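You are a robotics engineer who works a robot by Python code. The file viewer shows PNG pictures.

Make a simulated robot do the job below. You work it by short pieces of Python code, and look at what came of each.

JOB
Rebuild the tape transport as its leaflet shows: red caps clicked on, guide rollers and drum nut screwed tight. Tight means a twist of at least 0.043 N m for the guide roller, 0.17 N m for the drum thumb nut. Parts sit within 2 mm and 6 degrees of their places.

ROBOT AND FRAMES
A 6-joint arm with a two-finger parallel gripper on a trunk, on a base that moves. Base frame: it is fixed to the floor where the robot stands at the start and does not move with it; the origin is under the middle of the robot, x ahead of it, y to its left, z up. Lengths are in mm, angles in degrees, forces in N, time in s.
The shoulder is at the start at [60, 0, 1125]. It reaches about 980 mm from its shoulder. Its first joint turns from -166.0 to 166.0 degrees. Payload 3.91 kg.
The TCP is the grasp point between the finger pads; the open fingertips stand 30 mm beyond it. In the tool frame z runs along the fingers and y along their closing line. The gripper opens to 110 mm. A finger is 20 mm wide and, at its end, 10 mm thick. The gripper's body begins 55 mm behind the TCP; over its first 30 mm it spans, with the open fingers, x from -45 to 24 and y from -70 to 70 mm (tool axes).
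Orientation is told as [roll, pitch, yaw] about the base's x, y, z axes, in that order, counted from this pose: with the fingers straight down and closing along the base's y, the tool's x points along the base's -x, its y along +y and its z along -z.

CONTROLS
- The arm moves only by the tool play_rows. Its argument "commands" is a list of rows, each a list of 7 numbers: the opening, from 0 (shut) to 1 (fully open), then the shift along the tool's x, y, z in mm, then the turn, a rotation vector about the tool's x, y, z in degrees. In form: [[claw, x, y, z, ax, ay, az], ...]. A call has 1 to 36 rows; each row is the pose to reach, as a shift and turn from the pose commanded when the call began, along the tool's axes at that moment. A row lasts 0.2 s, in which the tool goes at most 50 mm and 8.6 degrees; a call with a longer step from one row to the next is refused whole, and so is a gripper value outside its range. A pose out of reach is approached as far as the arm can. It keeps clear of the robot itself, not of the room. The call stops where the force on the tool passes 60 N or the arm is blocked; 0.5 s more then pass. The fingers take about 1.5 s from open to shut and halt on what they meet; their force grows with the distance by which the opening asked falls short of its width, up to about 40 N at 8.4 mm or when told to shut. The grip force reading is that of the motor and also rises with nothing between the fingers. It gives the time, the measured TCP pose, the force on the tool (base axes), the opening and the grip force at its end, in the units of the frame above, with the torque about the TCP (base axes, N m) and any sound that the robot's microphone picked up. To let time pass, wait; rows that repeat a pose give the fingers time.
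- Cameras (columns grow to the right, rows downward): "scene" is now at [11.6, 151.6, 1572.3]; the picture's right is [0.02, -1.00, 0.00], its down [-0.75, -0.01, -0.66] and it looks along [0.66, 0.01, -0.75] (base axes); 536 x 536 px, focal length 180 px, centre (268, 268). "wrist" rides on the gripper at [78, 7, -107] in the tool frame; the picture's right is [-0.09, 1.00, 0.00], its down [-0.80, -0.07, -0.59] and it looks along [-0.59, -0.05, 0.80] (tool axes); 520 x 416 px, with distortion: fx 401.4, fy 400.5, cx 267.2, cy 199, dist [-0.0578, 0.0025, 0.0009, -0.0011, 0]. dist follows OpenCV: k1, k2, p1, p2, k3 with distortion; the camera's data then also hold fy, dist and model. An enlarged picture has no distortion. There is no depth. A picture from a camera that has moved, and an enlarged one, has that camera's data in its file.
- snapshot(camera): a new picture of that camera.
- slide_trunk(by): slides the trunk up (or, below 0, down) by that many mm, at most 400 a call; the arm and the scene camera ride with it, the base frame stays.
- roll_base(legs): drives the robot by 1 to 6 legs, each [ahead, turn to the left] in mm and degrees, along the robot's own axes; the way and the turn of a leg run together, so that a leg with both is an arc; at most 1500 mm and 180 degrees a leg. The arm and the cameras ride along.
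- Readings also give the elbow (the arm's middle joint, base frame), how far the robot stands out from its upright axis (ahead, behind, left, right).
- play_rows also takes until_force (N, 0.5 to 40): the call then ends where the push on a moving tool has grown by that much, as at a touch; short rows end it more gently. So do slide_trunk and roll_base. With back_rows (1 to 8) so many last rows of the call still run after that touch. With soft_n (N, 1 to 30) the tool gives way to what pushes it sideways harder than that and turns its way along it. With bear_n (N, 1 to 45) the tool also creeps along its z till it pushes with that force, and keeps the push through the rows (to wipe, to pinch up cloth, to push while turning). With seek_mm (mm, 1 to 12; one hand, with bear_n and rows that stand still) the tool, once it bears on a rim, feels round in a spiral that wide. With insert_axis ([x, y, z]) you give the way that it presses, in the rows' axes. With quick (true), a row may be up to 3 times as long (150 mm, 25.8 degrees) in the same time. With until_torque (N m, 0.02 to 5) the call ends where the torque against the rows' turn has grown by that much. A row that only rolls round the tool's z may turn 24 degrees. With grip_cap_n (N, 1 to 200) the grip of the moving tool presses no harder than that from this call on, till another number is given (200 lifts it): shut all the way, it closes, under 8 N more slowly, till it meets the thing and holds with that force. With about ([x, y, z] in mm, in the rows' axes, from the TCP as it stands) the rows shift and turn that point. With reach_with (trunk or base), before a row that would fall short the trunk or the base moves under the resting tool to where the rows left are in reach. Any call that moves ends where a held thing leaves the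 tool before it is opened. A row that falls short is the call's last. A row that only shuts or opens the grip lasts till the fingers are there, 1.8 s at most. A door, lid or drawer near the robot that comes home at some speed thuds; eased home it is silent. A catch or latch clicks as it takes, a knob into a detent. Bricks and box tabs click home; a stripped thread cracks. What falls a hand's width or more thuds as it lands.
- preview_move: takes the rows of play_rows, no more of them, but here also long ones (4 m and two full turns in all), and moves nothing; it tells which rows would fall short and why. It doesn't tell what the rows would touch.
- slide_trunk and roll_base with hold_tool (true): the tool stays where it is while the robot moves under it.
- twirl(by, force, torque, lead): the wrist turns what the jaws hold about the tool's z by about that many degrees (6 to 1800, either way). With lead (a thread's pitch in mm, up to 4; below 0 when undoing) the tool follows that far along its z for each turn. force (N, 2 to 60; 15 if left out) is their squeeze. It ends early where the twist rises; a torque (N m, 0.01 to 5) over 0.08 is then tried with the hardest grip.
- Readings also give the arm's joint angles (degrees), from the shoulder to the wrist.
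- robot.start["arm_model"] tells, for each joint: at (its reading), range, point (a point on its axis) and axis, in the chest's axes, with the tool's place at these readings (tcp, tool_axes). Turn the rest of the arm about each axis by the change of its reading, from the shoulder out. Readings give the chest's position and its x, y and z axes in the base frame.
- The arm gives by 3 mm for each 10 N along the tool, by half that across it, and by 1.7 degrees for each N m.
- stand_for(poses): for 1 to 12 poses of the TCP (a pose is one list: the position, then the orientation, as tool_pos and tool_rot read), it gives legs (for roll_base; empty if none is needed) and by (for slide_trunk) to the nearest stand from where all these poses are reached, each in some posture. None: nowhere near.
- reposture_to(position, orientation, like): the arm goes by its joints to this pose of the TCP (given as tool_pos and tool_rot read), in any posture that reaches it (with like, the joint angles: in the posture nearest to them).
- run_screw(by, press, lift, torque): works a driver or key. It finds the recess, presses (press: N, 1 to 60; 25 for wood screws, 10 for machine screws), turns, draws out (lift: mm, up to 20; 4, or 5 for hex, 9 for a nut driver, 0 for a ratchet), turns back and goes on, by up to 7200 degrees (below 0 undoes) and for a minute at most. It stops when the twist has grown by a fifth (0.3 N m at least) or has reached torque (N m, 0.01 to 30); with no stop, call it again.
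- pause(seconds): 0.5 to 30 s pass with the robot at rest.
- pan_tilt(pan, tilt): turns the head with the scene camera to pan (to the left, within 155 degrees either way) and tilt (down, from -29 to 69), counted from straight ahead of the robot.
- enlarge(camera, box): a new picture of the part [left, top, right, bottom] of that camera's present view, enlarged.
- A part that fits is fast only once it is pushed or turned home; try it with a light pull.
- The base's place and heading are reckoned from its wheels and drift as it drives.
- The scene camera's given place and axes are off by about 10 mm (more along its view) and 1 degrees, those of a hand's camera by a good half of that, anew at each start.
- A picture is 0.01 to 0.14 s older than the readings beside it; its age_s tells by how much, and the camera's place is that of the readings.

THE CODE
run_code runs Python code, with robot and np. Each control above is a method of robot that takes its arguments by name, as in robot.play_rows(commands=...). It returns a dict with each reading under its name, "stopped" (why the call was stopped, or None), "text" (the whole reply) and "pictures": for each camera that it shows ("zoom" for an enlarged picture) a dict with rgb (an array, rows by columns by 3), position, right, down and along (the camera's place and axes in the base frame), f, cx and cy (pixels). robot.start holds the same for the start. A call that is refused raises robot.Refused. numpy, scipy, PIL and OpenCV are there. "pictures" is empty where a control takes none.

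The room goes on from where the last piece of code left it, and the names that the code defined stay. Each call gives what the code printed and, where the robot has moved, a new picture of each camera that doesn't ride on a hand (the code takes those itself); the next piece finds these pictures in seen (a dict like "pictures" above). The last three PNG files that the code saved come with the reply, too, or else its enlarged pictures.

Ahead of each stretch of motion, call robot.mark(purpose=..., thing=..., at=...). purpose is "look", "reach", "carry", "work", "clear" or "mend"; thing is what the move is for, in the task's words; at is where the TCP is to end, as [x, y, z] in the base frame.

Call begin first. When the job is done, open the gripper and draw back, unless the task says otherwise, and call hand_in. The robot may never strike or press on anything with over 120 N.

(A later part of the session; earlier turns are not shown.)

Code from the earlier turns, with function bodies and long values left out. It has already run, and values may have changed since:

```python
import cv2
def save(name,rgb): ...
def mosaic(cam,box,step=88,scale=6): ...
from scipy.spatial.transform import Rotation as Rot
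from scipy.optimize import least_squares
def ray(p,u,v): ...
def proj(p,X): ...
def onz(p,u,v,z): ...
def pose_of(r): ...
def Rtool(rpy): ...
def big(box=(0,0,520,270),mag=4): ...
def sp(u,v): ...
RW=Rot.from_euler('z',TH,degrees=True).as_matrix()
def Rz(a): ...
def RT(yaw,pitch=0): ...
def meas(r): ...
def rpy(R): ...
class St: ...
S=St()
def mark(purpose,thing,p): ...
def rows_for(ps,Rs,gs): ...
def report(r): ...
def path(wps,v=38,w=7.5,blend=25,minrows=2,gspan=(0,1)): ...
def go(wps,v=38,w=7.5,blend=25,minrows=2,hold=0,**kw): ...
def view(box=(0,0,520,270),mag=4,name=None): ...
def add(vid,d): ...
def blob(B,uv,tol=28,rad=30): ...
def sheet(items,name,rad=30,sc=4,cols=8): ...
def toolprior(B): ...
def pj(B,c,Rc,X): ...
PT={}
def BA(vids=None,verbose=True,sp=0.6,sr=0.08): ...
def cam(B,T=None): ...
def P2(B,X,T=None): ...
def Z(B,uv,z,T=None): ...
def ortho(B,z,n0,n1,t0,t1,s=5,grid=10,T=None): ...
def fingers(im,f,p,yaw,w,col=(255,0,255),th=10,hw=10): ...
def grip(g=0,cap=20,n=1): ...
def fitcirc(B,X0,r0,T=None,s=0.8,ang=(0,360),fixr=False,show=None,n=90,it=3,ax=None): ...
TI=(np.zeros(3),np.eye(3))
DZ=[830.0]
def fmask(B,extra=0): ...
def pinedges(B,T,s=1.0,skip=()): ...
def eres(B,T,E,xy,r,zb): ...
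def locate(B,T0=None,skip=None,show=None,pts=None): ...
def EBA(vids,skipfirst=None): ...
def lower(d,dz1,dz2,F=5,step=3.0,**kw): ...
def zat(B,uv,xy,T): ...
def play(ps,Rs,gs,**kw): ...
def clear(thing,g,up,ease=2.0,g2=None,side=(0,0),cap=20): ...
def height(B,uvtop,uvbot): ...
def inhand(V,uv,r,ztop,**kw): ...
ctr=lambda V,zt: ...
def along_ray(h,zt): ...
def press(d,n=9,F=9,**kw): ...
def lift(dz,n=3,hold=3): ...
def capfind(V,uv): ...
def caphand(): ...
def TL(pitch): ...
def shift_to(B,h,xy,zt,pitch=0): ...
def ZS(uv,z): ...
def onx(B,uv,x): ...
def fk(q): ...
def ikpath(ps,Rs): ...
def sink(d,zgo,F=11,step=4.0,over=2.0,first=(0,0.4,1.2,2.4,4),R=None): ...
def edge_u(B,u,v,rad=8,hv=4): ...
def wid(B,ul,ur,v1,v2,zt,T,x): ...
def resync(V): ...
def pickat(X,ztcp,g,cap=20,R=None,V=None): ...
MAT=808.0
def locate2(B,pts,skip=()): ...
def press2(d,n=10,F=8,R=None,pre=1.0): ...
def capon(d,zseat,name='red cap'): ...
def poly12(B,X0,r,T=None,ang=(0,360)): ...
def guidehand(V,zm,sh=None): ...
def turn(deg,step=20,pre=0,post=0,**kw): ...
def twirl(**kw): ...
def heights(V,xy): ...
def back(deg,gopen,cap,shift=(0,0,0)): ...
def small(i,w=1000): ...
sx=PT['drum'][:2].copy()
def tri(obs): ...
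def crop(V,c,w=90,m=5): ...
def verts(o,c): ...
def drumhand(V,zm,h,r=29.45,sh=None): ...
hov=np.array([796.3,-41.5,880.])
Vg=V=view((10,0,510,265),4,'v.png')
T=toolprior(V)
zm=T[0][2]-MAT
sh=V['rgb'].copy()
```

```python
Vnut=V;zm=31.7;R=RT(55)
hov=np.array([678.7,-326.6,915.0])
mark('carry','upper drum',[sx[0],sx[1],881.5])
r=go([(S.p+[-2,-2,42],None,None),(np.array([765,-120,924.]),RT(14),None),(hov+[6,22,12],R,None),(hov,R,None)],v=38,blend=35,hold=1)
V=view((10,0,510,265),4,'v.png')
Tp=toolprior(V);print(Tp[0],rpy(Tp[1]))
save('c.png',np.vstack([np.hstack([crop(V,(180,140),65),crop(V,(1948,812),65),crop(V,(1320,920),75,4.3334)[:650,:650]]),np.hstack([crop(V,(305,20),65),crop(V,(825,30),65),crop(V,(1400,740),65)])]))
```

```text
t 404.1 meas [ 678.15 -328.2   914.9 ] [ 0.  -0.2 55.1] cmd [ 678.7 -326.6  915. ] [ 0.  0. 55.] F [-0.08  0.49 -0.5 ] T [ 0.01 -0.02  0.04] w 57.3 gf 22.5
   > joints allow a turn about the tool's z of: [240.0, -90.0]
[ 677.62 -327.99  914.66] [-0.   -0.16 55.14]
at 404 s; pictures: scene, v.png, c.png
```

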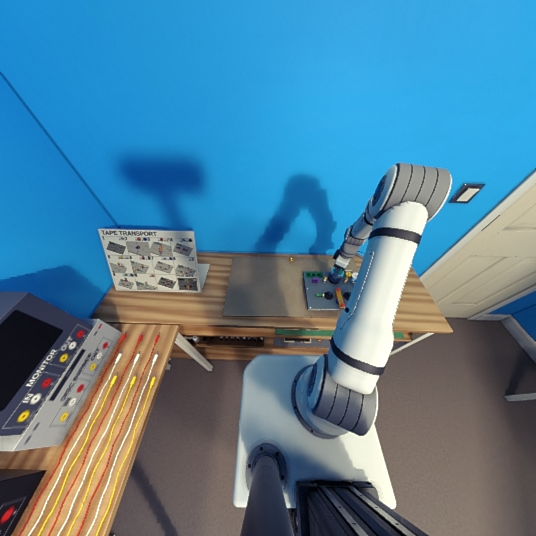

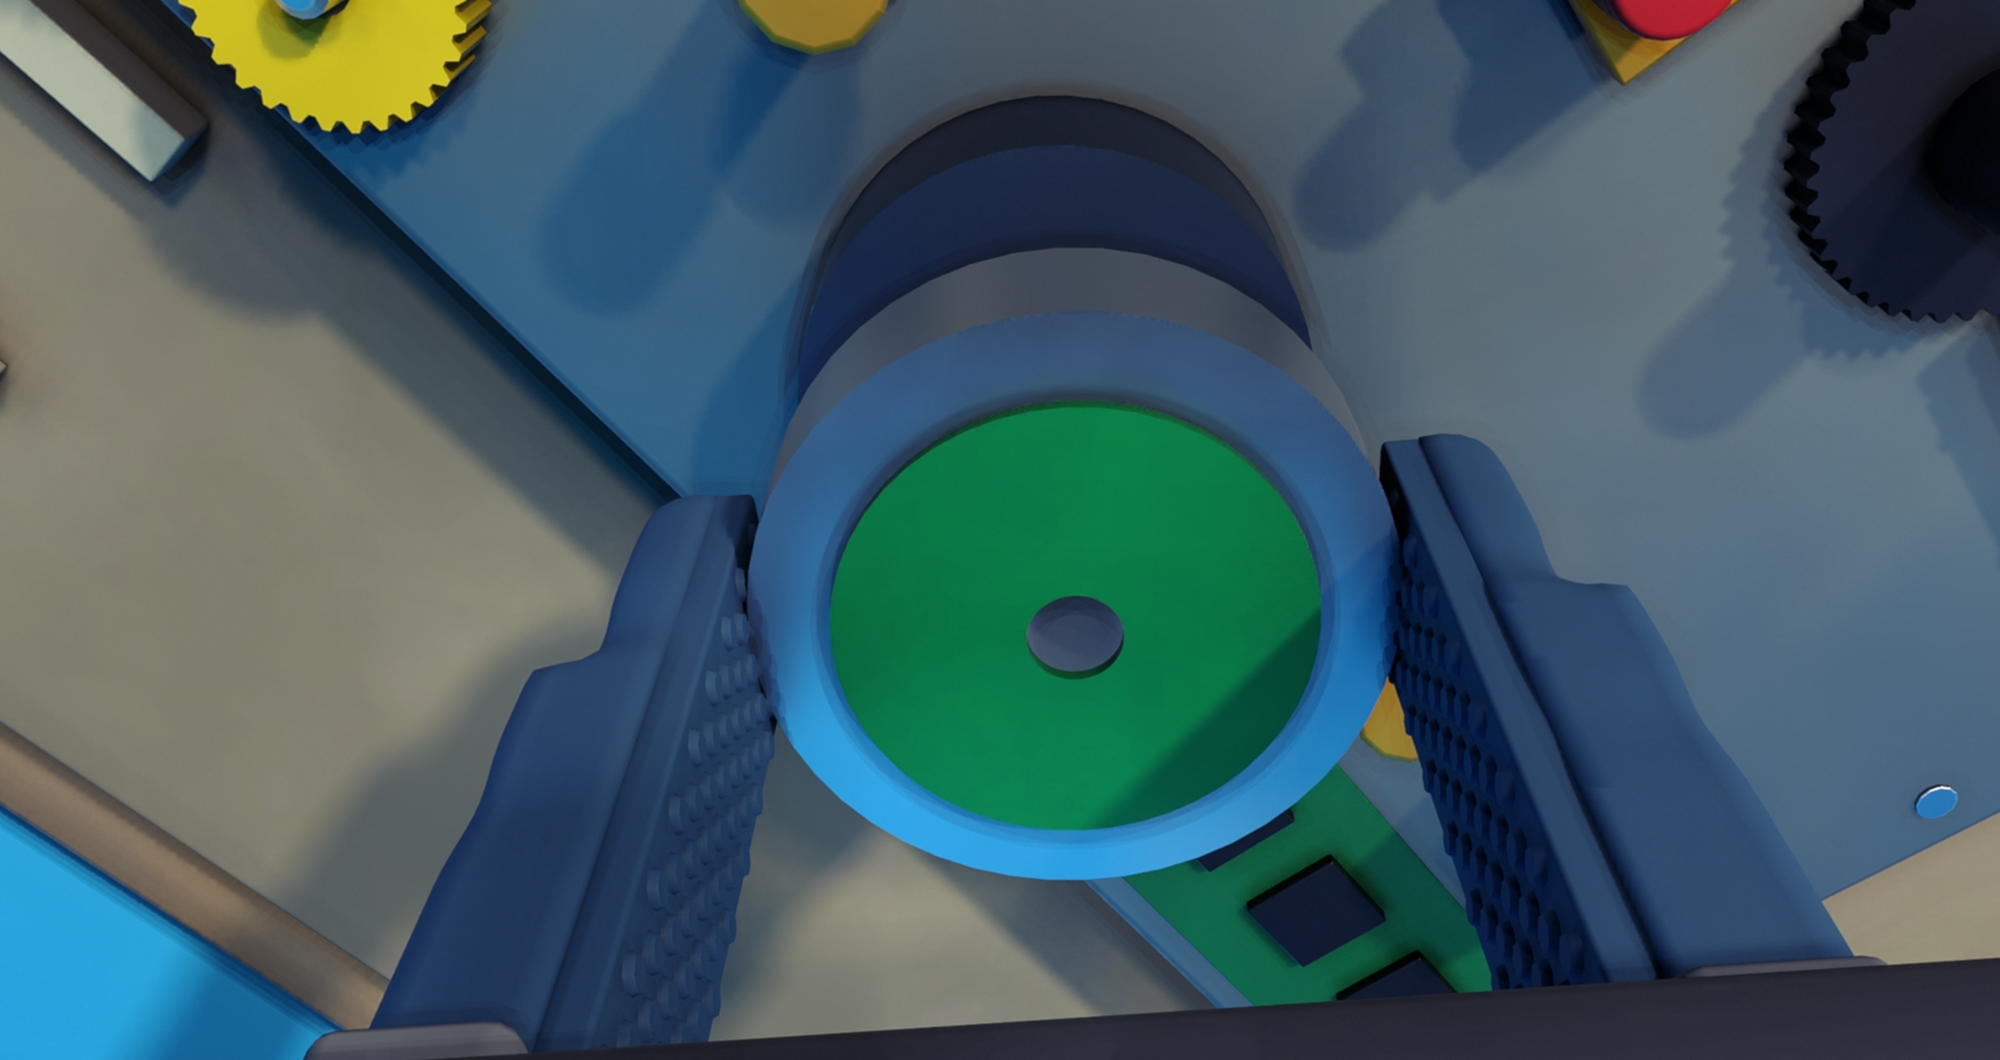

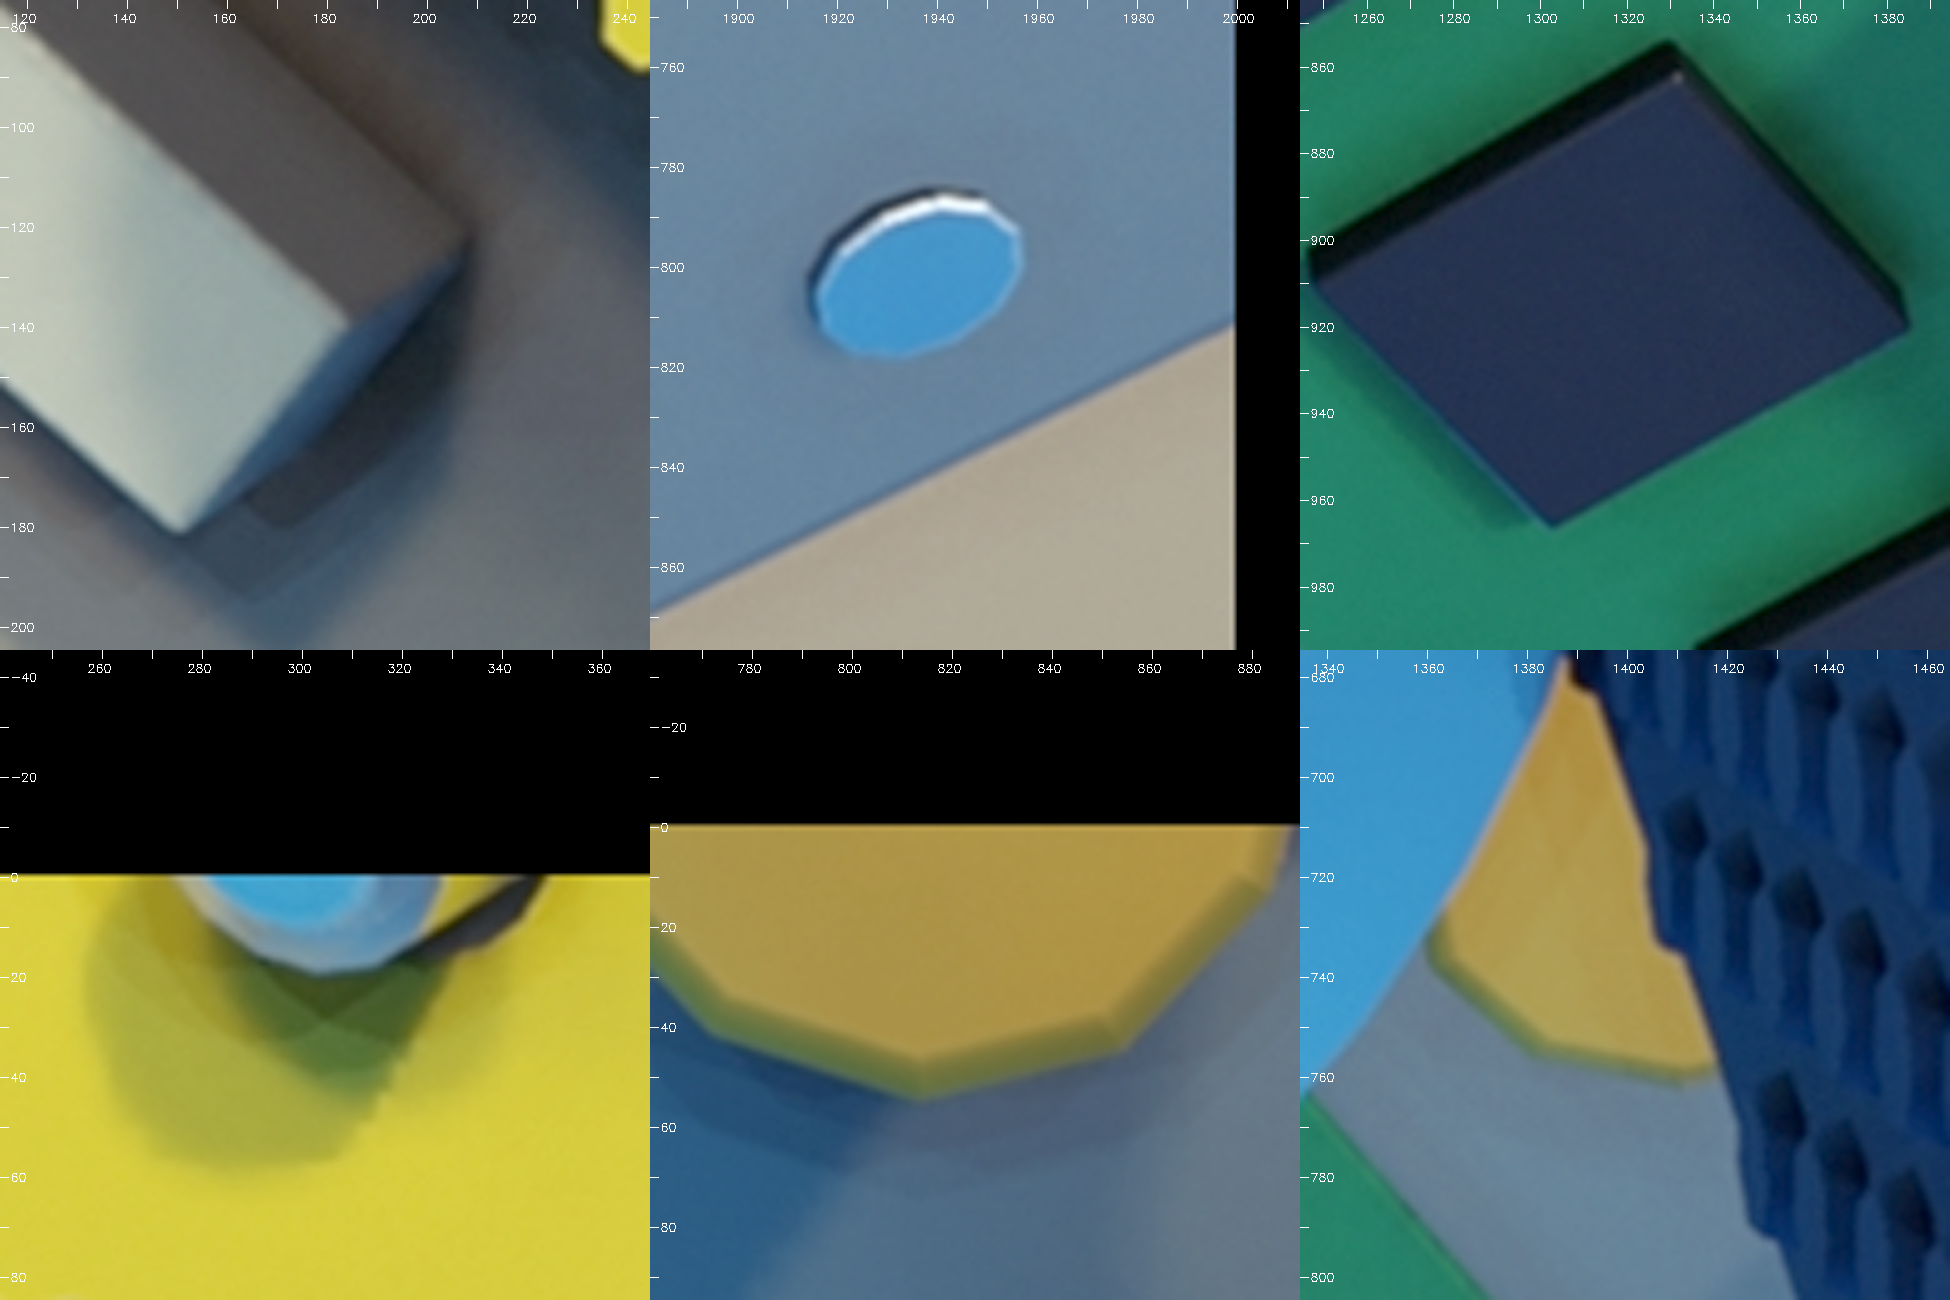

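```python
pts={'scrL':(1936.5,802.5),'ch1':(1303,966),'ch2':(1385.5,920),'ch3':(1332,862),'vl0':(1382,756),'vl11':(1361.5,738),'vr0':(772.5,41),'vr1':(814,55),'vr2':(855.5,44.5),'yel':(297,-8)}
locate2(V,pts)
a,b=drumhand(V,zm,15);print(shift_to(V,b,sx,zm),shift_to(V,a,sx,zm-15),V['T'][0][2]-zm)
print(fitcirc(V,[*sx,DZ[0]],29.45,ang=(180,290),s=1,fixr=True),fitcirc(V,[*sx,DZ[0]+19.8],29.45,ang=(180,290),s=1,fixr=True))
```

```text
locate 93 n 0 pins 0 med nan inl nan T-prior [ 0.01 -0.61  0.19 -0.04 -0.   -0.03] sd [0.08 0.07 0.14] T [ 677.64 -328.61  914.85] [-0.02 -0.14 55.11] T-cmd [-1.06 -2.01 -0.15]
[[-1.7, -0.9], [1.1, 1.0], [1.8, 0.4], [1.7, 0.1], [-1.0, -0.3], [-1.0, -0.3], [0.3, 1.2], [0.6, 0.7], [-0.1, 1.0], [-1.1, -3.1]]
(array([ 0.27, -0.12, 16.7 ]), np.float64(29.43720895937793), 0.028706495757857553, 0.9833333333333333) (array([ 0.3 , -0.11, 31.7 ]), 29.45, 0.019842189134074317, 1.0)
[0.62 0.09] [0.62 0.1 ] 883.1539727678422
(array([ 678.65, -328.93,  829.81]), 29.45, 0.019766951542415256, 1.0) (array([ 678.67, -328.95,  849.61]), 29.45, 0.019401681816056282, 1.0)
at 404 s; pictures: none, as the robot has not moved
```

```python
r=press2((0.65,0.05),15,F=8,pre=3.5)
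V=view((10,0,510,265),4,'v.png');print(V['mp'],V['mp'][2]+.4-zm-DZ[0])
```

```text
t 404.8 meas [ 678.93 -327.37  912.2 ] [ 0.  -0.2 55.1] cmd [ 679.35 -326.55  911.5 ] [ 0.  0. 55.] F [-0.81 -0.02 -1.2 ] T [0.02 0.01 0.01] w 57.3 gf 21.9
   > joints allow a turn about the tool's z of: [240.0, -90.0]
t 408.0 meas [ 678.98 -327.28  881.7 ] [ 0.1 -0.2 55.1] cmd [ 679.35 -326.55  881.7 ] [ 0.  0. 55.] F [-0.98  0.29  6.7 ] T [0.06 0.13 0.01] w 57.3 gf 22.0
   > mean force: [-0.15, -0.49, 1.07]
   > joints allow a turn about the tool's z of: [240.0, -90.0]
[ 678.98 -327.28  881.7 ] 20.593668021225085
at 408 s; pictures: scene, v.png
```

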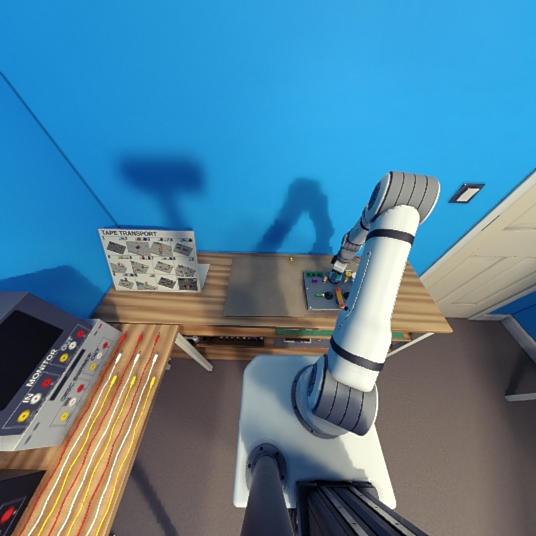

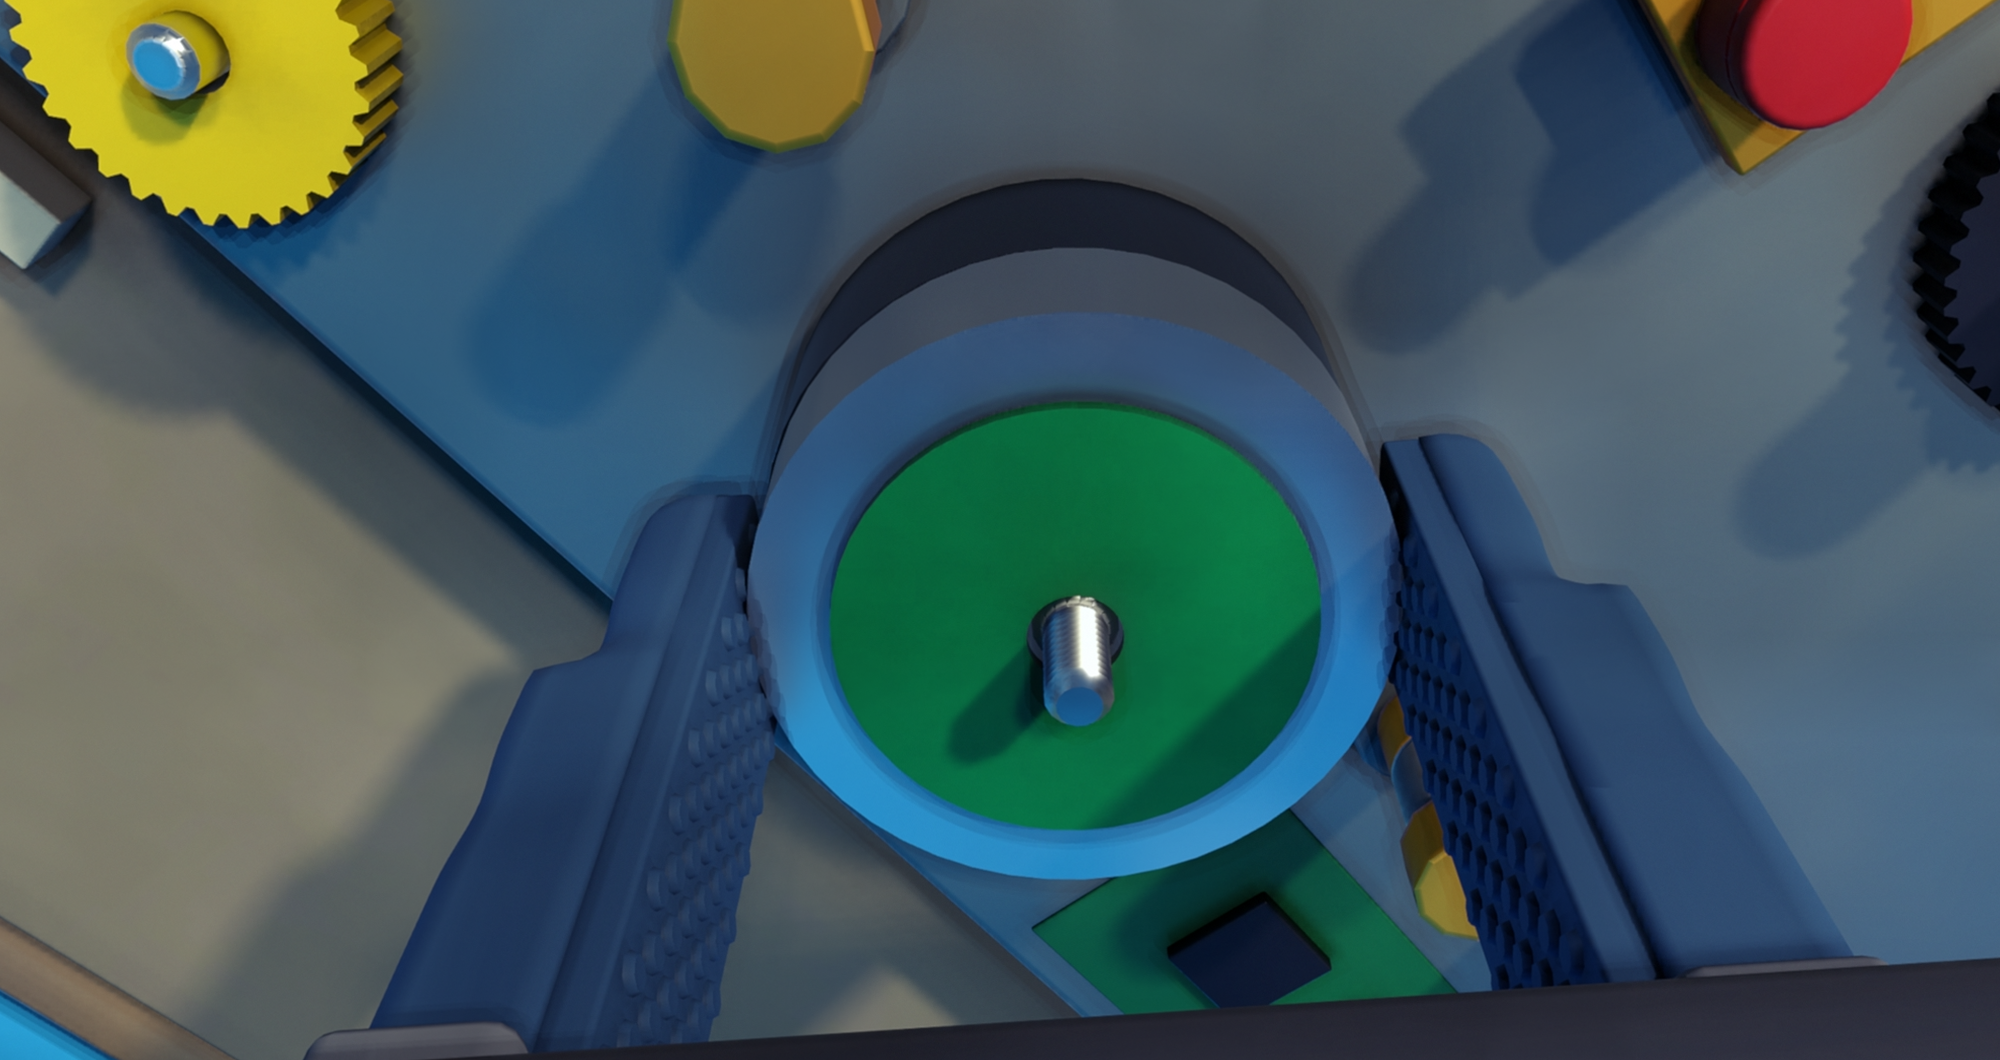

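```python
locate2(V,{'yel':(157,63),'drum':(1078,706),'pcb2':(1032,928),'vr1':(778,152),'vr0':(724,136),'vr2':(828,139)})
print('upper drum foot above deck',V['T'][0][2]-zm-DZ[0]);Vup=V
a,b=drumhand(V,zm,15)
for dz in(1.,1.5,2.): print(dz,fitcirc(V,[.3,-.1,zm-15-dz],22,TI,ang=(100,260),s=.8),fitcirc(V,[.3,-.1,zm-15-dz],4.35,TI,ang=(60,120,240,300),s=.6))
Tn=toolprior(Vnut);Tn=(Tn[0]+[0.3,-0.4,-0.3],Tn[1])
for h in(8.5,9,10,10.5):
    c=np.array(Z(Vnut,(301,925),MAT+h,Tn)).reshape(-1)
    print(h,c,poly12(Vnut,c-[0,0,.4],12.4,Tn,ang=(-80,200)),fitcirc(Vnut,c,3.6,Tn,s=.6))
print(poly12(Vnut,[828.5,-126,MAT+.4],12.4,Tn,ang=(100,200)))
z=robot.enlarge(camera='scene',box=[300,200,390,290]);save('z.png',cv2.resize(z['pictures']['zoom']['rgb'],None,fx=2,fy=2,interpolation=cv2.INTER_CUBIC))
save('c.png',crop(Vnut,(305,895),150,4))
```

```text
locate 94 n 0 pins 0 med nan inl nan T-prior [-0.69 -0.41 -0.02  0.02  0.02  0.05] sd [0.08 0.05 0.17] T [ 678.41 -328.51  881.93] [ 0.07 -0.16 55.18] T-cmd [-0.94 -1.96  0.23]
[[0.6, -1.0], [1.4, -0.5], [1.2, 0.5], [-1.6, -0.0], [1.2, 0.1], [-2.0, 0.9]]
upper drum foot above deck 20.425484989602523
(array([ 0.26, -0.11, 16.7 ]), np.float64(29.38623167545741), 0.011371274290898015, 0.9777777777777777) (array([ 0.29, -0.1 , 31.7 ]), 29.45, 0.019975367299679192, 1.0)
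1.0 (array([ 0.09, -0.12, 15.7 ]), np.float64(21.969392188820468), 0.018620790767796436, 1.0) (array([ 0.02,  0.09, 15.7 ]), np.float64(4.173875307626828), 0.08033695668789109, 0.5944444444444444)
1.5 (array([ 0.4 , -0.11, 15.2 ]), np.float64(21.884021200826158), 0.0188951706497118, 1.0) (array([ 0.32,  0.1 , 15.2 ]), np.float64(4.153129321400288), 0.08268828756248237, 0.5944444444444444)
2.0 (array([ 0.7, -0.1, 14.7]), np.float64(21.789287263850042), 0.019005122606689184, 1.0) (array([ 0.63,  0.11, 14.7 ]), np.float64(4.130552534960018), 0.08266780730729772, 0.5944444444444444)
8.5 [ 829.25 -128.18  816.5 ] (array([ 829.08, -128.32,   12.41,    1.05]), np.float64(0.0837241053638822)) (array([ 829.17, -128.18,  816.5 ]), np.float64(3.3905295338159003), 0.021854007800124142, 0.8333333333333334)
9 [ 828.84 -127.85  817.  ] (array([ 828.67, -127.98,   12.36,    0.98]), np.float64(0.08913628709001653)) (array([ 828.75, -127.85,  817.  ]), np.float64(3.3767755595208473), 0.021141392042522522, 0.8333333333333334)
10 [ 828.   -127.18  818.  ] (array([ 827.84, -127.31,   12.27,    1.06]), np.float64(0.08397854504888702)) (array([ 827.92, -127.18,  818.  ]), np.float64(3.350304139997213), 0.022082456706309594, 0.8333333333333334)
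10.5 [ 827.59 -126.84  818.5 ] (array([ 827.44, -126.97,   12.23,   31.19]), np.float64(0.09399841286119326)) (array([ 827.51, -126.84,  818.5 ]), np.float64(3.338411440182459), 0.02185343629586023, 0.8333333333333334)
(array([ 828.28, -127.36,   12.36,    1.57]), np.float64(0.04314441773183919))
at 408 s; pictures: z.png, c.png
```

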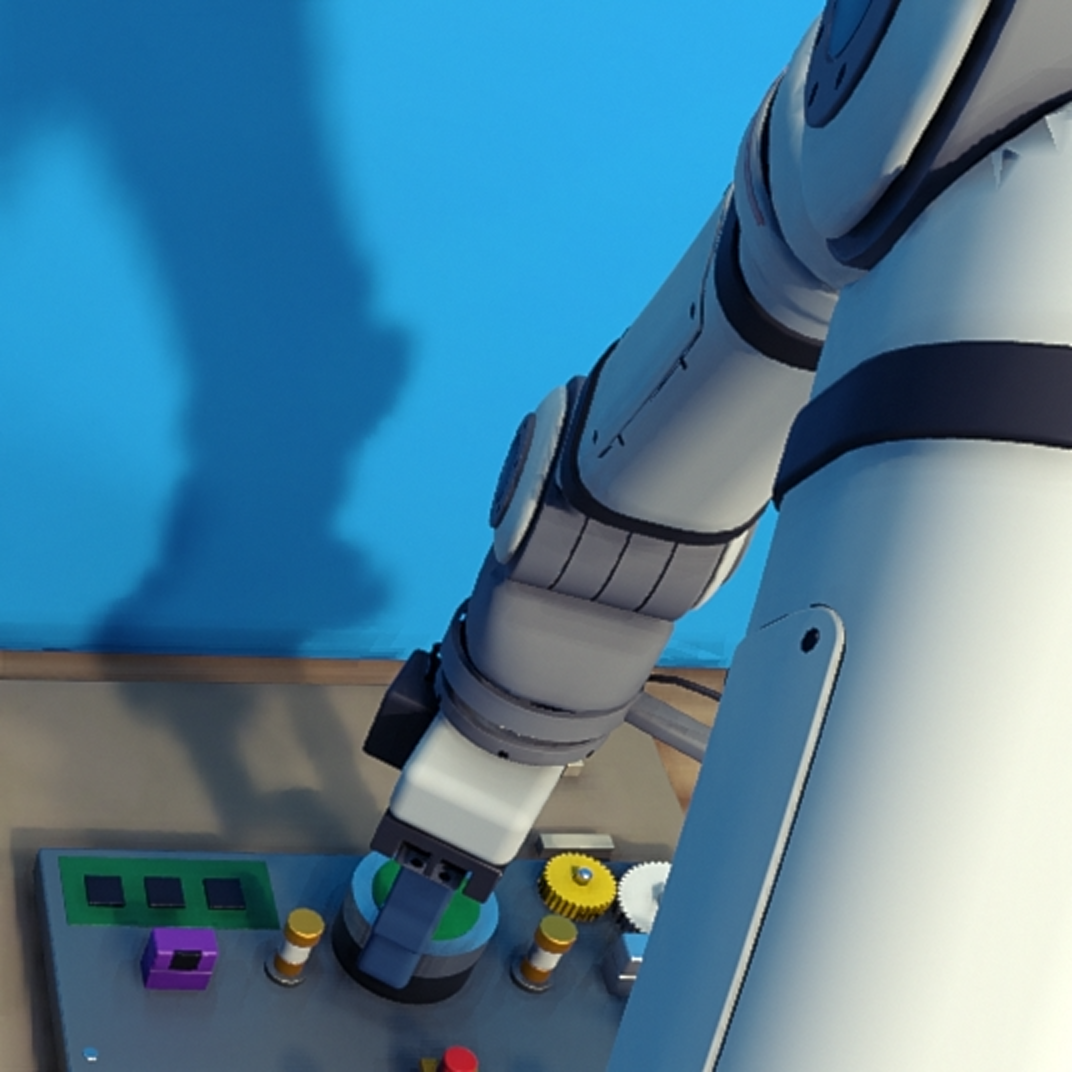

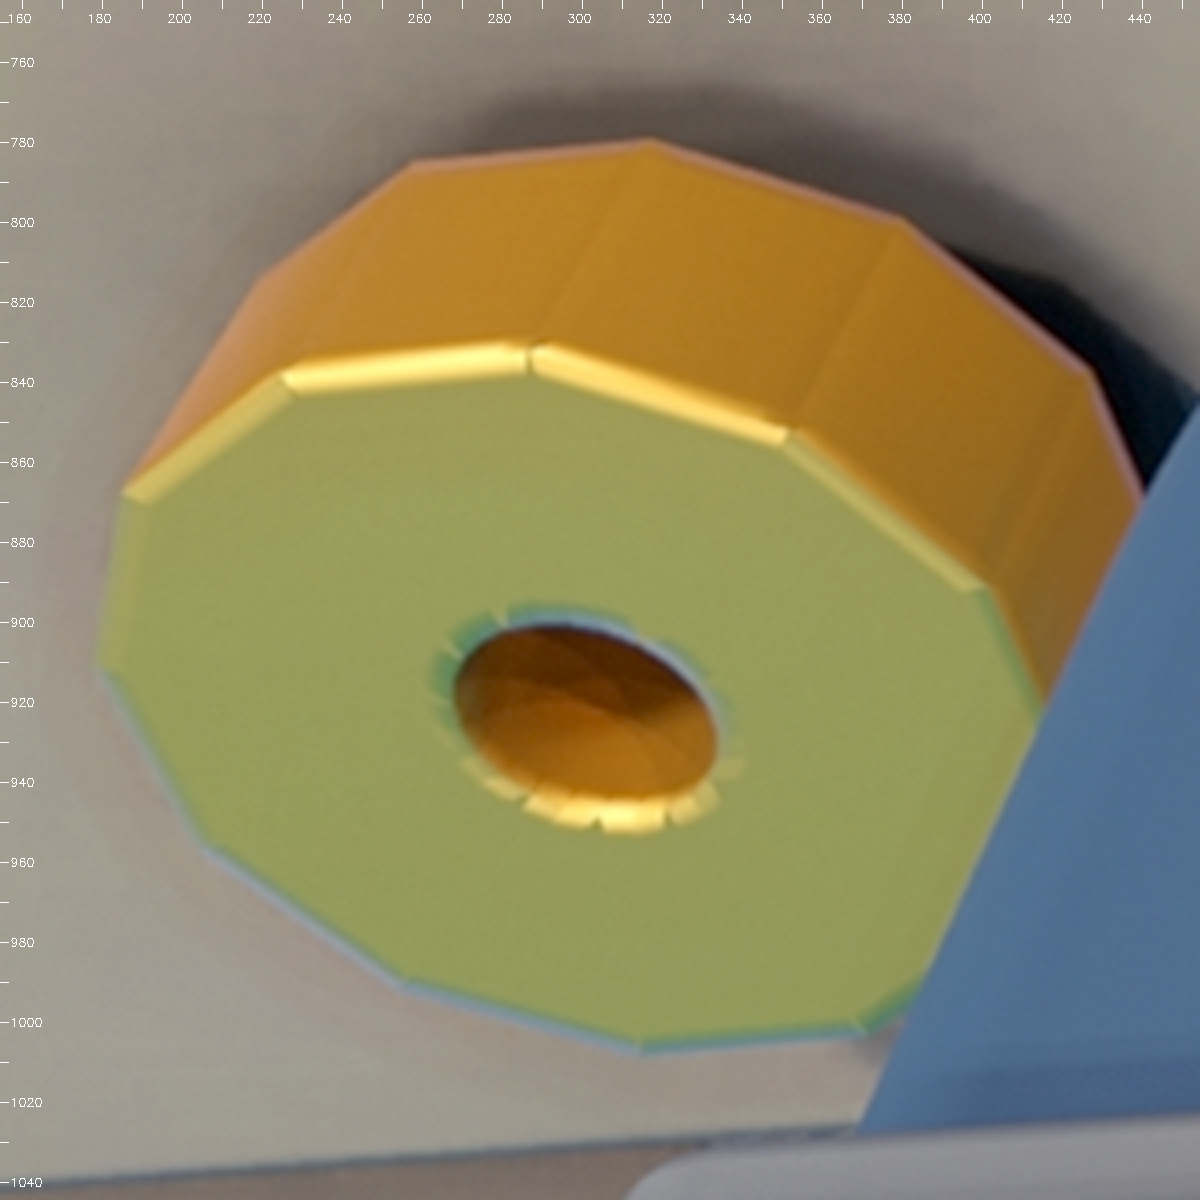

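```python
zp=z['pictures']['zoom'];C=RW.T@np.array(zp['position']);A=np.stack([RW.T@np.array(zp[k]) for k in('right','down','along')],1)
def sproj(X,C=C):
    q=(np.atleast_2d(X)-C)@A;return (np.c_[q[:,0]/q[:,2]*zp['f']+zp['cx'],q[:,1]/q[:,2]*zp['f']+zp['cy']]+.5)*2-.5
Xs=np.array([[*PT['gL'][:2],863.8],[*PT['gR'][:2],863.8],PT['yel'],PT['scrL'],PT['pcb4'],PT['pcb1']]);uv=np.array([[304,922],[559,929],[583,874],[90,1054],[60,856],[281,928]])
def f(x):
    global A
    A=Rot.from_rotvec(x[3:],degrees=True).as_matrix()@A0;return np.r_[(sproj(Xs,C+x[:3])-uv).ravel(),x[:3]/10,x[3:]/1]
A0=A.copy();s=least_squares(f,np.zeros(6));f(s.x);print(s.x,s.fun[:12].round(1));Cs=C+s.x[:3]
p,R=Vup['T']
def back_y(uv,y):
    d=A@np.array([((uv[0]+.5)/2-.5-zp['cx'])/zp['f'],((uv[1]+.5)/2-.5-zp['cy'])/zp['f'],1]);o=R.T@(Cs-p);dd=R.T@d;return o+dd*(y-o[1])/dd[1]
print('camera in tool',R.T@(Cs-p))
for nm,q in[('rail L',(372,838)),('rail R',(488,903)),('finger tip L',(357,965)),('finger tip R',(402,987))]: print(nm,[back_y(q,y).round() for y in(39,50,60,70)])
for nm,q in[('box low',(363,748)),('box high',(415,652)),('wrist L',(441,680)),('wrist R',(628,722)),('cable',(462,605))]: print(nm,[back_y(q,y).round() for y in(-20,0,20,30)])
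print(robot.start['arm_model'])
```

```text
[ 0.05  3.31  0.69 -0.81  1.43 -0.38] [ 1.3  0.3 -2.  -0.   1.8 -1.   0.3 -1.5 -1.1  0.2 -0.4  2.1]
camera in tool [  33.28  646.5  -690.32]
rail L [array([-25.,  39., -44.]), array([-24.,  50., -55.]), array([-23.,  60., -66.]), array([-22.,  70., -77.])]
rail R [array([ 23.,  39., -39.]), array([ 24.,  50., -51.]), array([ 24.,  60., -62.]), array([ 24.,  70., -73.])]
finger tip L [array([-10.,  39.,  29.]), array([-9., 50., 16.]), array([-8., 60.,  4.]), array([-8., 70., -8.])]
finger tip R [array([10., 39., 28.]), array([10., 50., 15.]), array([10., 60.,  3.]), array([11., 70., -9.])]
box low [array([-49., -20., -27.]), array([-47.,   0., -47.]), array([-44.,  20., -67.]), array([-43.,  30., -77.])]
box high [array([-45., -20., -87.]), array([ -43.,    0., -105.]), array([ -41.,   20., -123.]), array([ -39.,   30., -132.])]
wrist L [array([-32., -20., -79.]), array([-30.,   0., -97.]), array([ -28.,   20., -116.]), array([ -27.,   30., -125.])]
wrist R [array([ 35., -20., -99.]), array([  35.,    0., -116.]), array([  35.,   20., -134.]), array([  35.,   30., -143.])]
cable [array([ -36.,  -20., -118.]), array([ -34.,    0., -135.]), array([ -32.,   20., -152.]), array([ -31.,   30., -161.])]
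{'at': [17.31, 0.03, 0.0, 122.01, -0.03, 57.95, -17.27], 'range': [[-164.0, 164.0], [-84.0, 118.0], [0.0, 0.0], [2.0, 147.0], [-164.0, 164.0], [-115.0, 115.0], [-172.0, 172.0]], 'point': [[59.9, 0.0, -159.8], [59.9, 0.0, 0.2], [60.0, 0.0, 120.2], [96.2, -11.3, 400.1], [211.2, -47.2, 369.4], [414.8, -110.6, 235.9], [414.8, -110.7, 165.9]], 'axis': [[0.0001, 0.0, -1.0], [0.2975, 0.9547, 0.0], [0.0, 0.0, 0.0], [0.2975, 0.9547, 0.0], [0.8093, -0.2522, -0.5304], [0.2973, 0.9548, -0.0004], [0.0002, -0.0005, -1.0]], 'slides': [False, False, False, False, False, False, False], 'tcp': [414.8, -110.7, 30.9], 'tool_axes': [[-1.0, 0.0004, -0.0002], [0.0004, 1.0, -0.0005], [0.0002, -0.0005, -1.0]]}
at 408 s; pictures: none, as the robot has not moved
```

```python
r=clear('upper drum',68,33,ease=2.0)
hov=np.array([820.,-126.3,870.])
mark('reach','drum thumb nut',[826,-127.3,840.5])
r=go([(S.p+[28,45,2],RT(42),60),(hov+[-22,-26,22],RT(4),42),(hov,RT(1),40)],v=38,blend=35)
Vh=V=view((10,0,510,265),4,'v.png')
T=toolprior(V);print(T[0],rpy(T[1]))
```

```text
t 409.6 meas [ 678.55 -328.08  914.4 ] [ 0.1 -0.2 55.1] cmd [ 679.35 -326.55  916.7 ] [ 0.  0. 55.] F [ 0.12 -0.41 -0.1 ] T [0.02 0.01 0.02] w 67.6 gf 0.0
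   > joints allow a turn about the tool's z of: [240.0, -90.0]
t 412.5 meas [ 819.53 -125.84  868.2 ] [ 0.1 -0.2  1.1] cmd [ 820.  -126.3  870. ] [0. 0. 1.] F [ 0.83  0.92 -0.3 ] T [-0.01 -0.02 -0.01] w 40.6 gf 0.0
   > joints allow a turn about the tool's z of: [170.0, -170.0]
[ 819.35 -126.47  868.69] [ 0.15 -0.07  1.18]
at 413 s; pictures: scene, v.png
```

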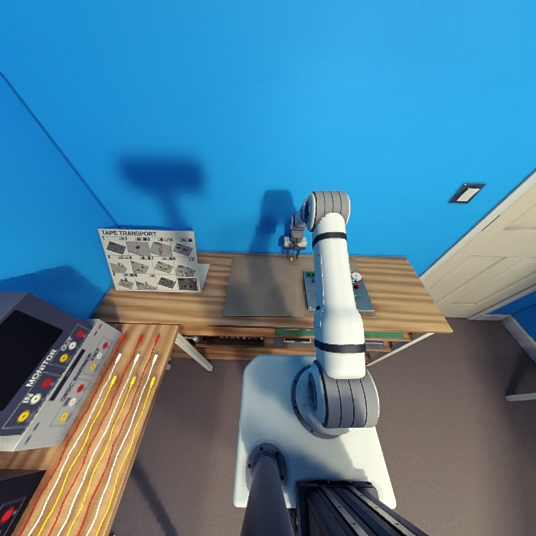

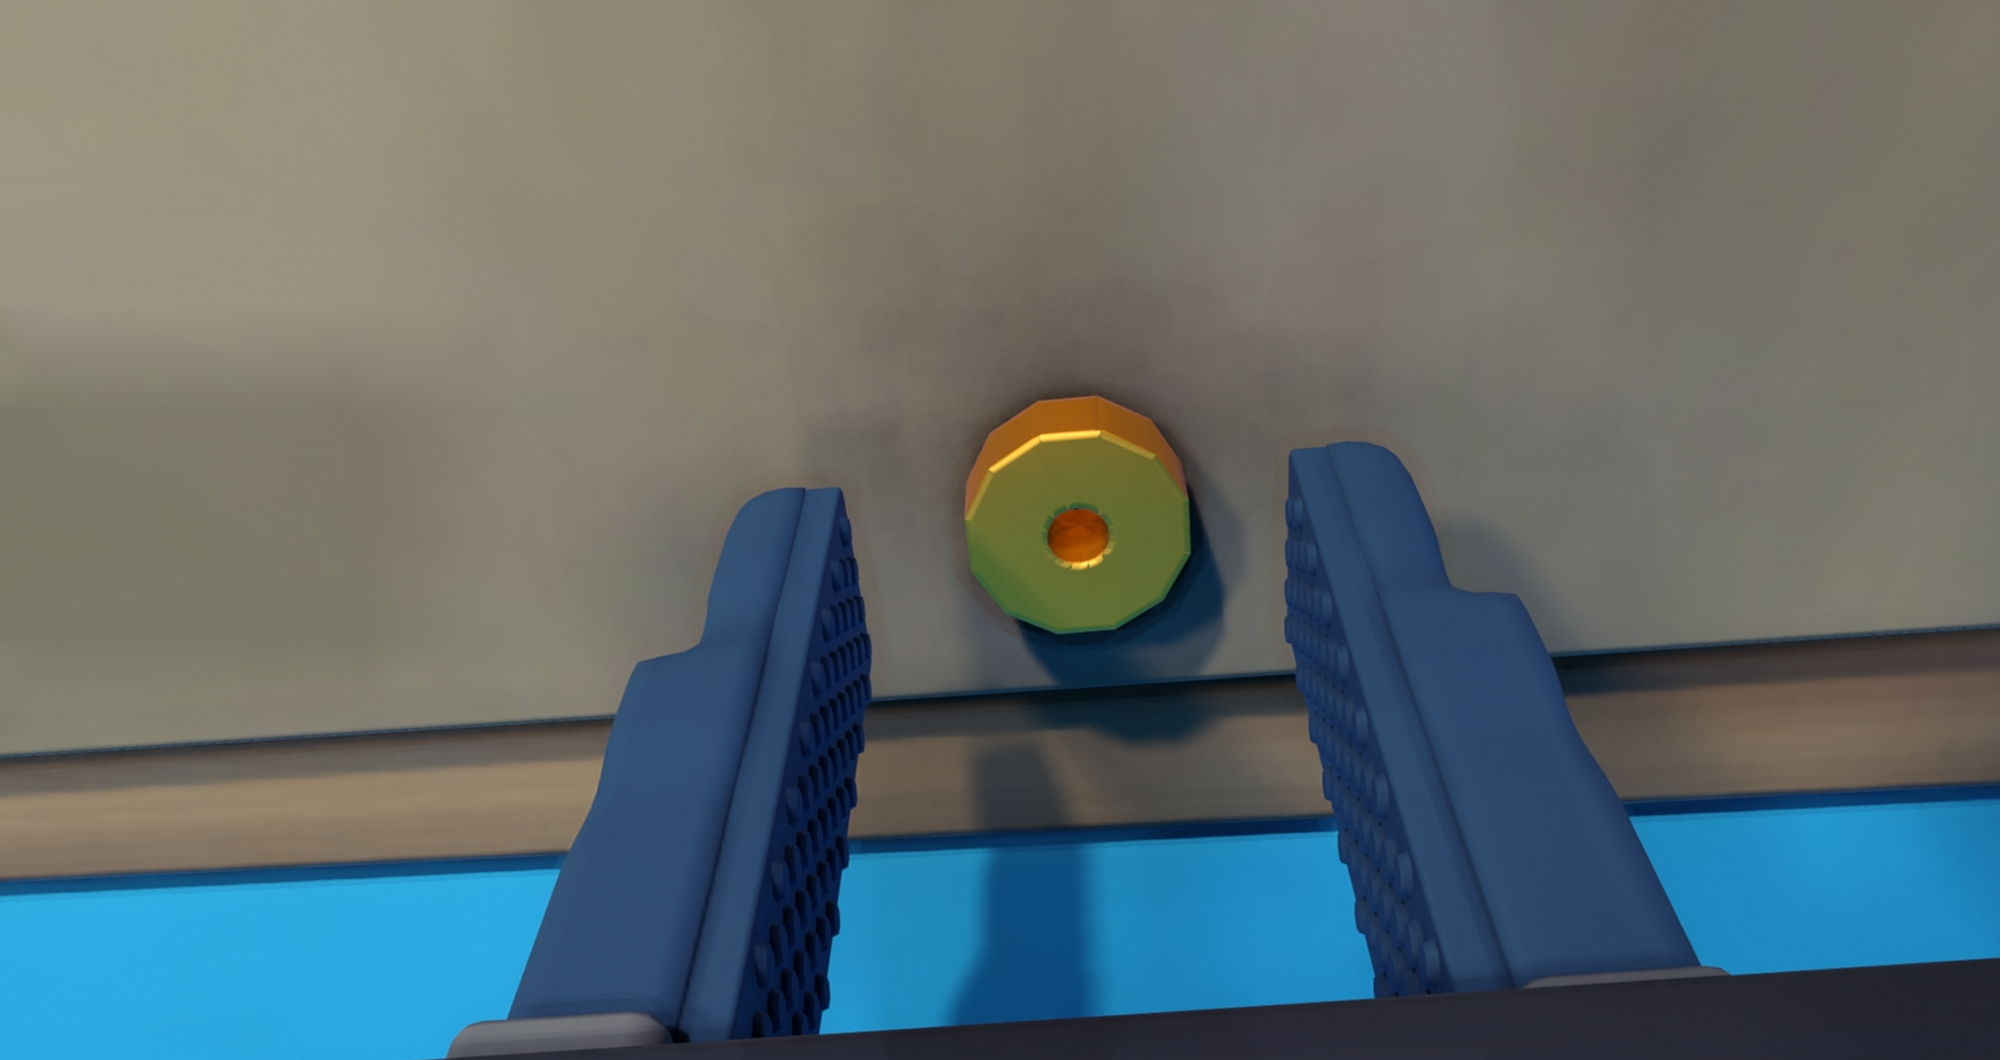

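```python
for h in(9,10,11):
    c=np.array(Z(V,(1078,536),MAT+h,T)).reshape(-1)
    print(h,c,poly12(V,c-[0,0,.4],12.3,T,ang=(-80,80)),poly12(V,[*c[:2],MAT+.4],12.3,T,ang=(130,230)),fitcirc(V,c-[0,0,.4],3.35,T,s=.5,ang=(-120,120)))
print('bench edge',[np.round(Z(V,uv,MAT-2,T),1) for uv in[(10,880),(500,856),(900,838),(1300,818),(1990,784)]])
print('mat edge',[np.round(Z(V,uv,MAT,T),1) for uv in[(10,752),(900,697),(1990,625)]])
Vu=S.views[91];Tu=toolprior(Vu);print([np.round(Z(Vu,uv,MAT-2,Tu),1) for uv in[(10,972),(600,939),(1600,879)]])
print('edge in grip view',np.round(Z(Vnut,(1000,998),MAT-2,toolprior(Vnut)),1))
```

```text
9 [ 828.35 -125.59  817.  ] (array([ 828.63, -125.58,   12.39,    1.3 ]), np.float64(0.013056541231621033)) (array([ 828.04, -125.61,   12.28,    1.32]), np.float64(0.027602382156540983)) (array([ 828.45, -125.62,  816.6 ]), np.float64(3.3965641911005644), 0.04614688843677883, 1.0)
10 [ 827.81 -125.6   818.  ] (array([ 828.1 , -125.59,   12.31,   31.29]), np.float64(0.011662517328001165)) (array([ 828.05, -125.62,   12.28,    1.22]), np.float64(0.031682917299734825)) (array([ 827.92, -125.63,  817.6 ]), np.float64(3.3750783316306303), 0.045510695070261065, 1.0)
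11 [ 827.28 -125.6   819.  ] (array([ 827.57, -125.6 ,   12.24,   31.29]), np.float64(0.010882248912827741)) (array([ 828.04, -125.61,   12.28,    1.26]), np.float64(0.02695729505593558)) (array([ 827.38, -125.64,  818.6 ]), np.float64(3.355722149313158), 0.04577648215499419, 1.0)
bench edge [array([ 876.7, -275.4,  806. ]), array([ 877.5, -206.9,  806. ]), array([ 878.4, -152. ,  806. ]), array([878.9, -97.8, 806. ]), array([879.9,  -6.2, 806. ])]
mat edge [array([ 854.3, -263.9,  808. ]), array([ 854.2, -149. ,  808. ]), array([853.4, -14.8, 808. ])]
[array([ 877. , -211.4,  806. ]), array([ 878.5, -119.1,  806. ]), array([880.1,  31.7, 806. ])]
edge in grip view [857.2 -54.3 806. ]
at 413 s; pictures: none, as the robot has not moved
```

```python
tgt=S.p+(np.array([826.6,-125.5,840.3])-T[0])
r=go([(tgt,RT(1.1),35)],v=22,until_force=6)
if not r['stopped']:
    r=grip(0,20)
Vg=V=view((10,0,510,265),4,'v.png')
T=toolprior(V);zm=T[0][2]-MAT;print(T[0],rpy(T[1]),zm)
def nuthand(V,zm):
    a=poly12(V,[-1.5,0,zm-9.6],12.3,TI,ang=(130,230));b=poly12(V,[a[0][0],a[0][1],zm-.4],12.3,TI,ang=(-50,50));c=fitcirc(V,[a[0][0],a[0][1],zm-9.6],3.37,TI,s=.5,ang=(60,300));print(zm,a,b,c);return a[0],b[0],c[0]
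for dz in(-.7,0,.7): nuthand(V,zm+dz)
```

```text
t 414.2 meas [ 825.49 -126.98  841.  ] [ 0.1 -0.1  1.1] cmd [ 827.25 -125.33  841.61] [0.  0.  1.1] F [ 0.02 -0.81 -0.2 ] T [ 0.01  0.   -0.01] w 35.7 gf 0.1
   > joints allow a turn about the tool's z of: [170.0, -170.0]
t 415.3 meas [ 825.18 -126.93  841.3 ] [ 0.1 -0.1  1.1] cmd [ 827.25 -125.33  841.61] [0.  0.  1.1] F [-0.49 -0.08  1.7 ] T [0.01 0.03 0.  ] w 23.4 gf 19.6
   > mean force: [0.09, 0.15, 0.04]
   > joints allow a turn about the tool's z of: [170.0, -170.0]
[ 825.47 -126.66  841.12] [ 0.15 -0.04  1.15] 33.118064472197034
32.41806447219703 (array([ 0.18, -0.21, 12.94, 14.74]), np.float64(0.08157011641676437)) (array([-1.01, -0.18, 12.64, 23.15]), np.float64(0.08009226543092662)) (array([-0.4 , -0.2 , 22.82]), np.float64(3.393572164103087), 0.047959461477746546, 1.0)
33.118064472197034 (array([-0.61, -0.43, 12.48, 12.93]), np.float64(0.09227924252217079)) (array([-1.12, -0.19, 12.29,  0.12]), np.float64(0.05107574262970438)) (array([-0.82, -0.21, 23.52]), np.float64(3.40885140704762), 0.04852602081036306, 1.0)
33.81806447219704 (array([-1.16, -0.43, 12.38, 10.09]), np.float64(0.08789170577898986)) (array([-1.48, -0.2 , 12.32, 30.17]), np.float64(0.019770698112415275)) (array([-1.22, -0.23, 24.22]), np.float64(3.426820202150409), 0.046020540198953075, 1.0)
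at 415 s; pictures: scene, v.png
```

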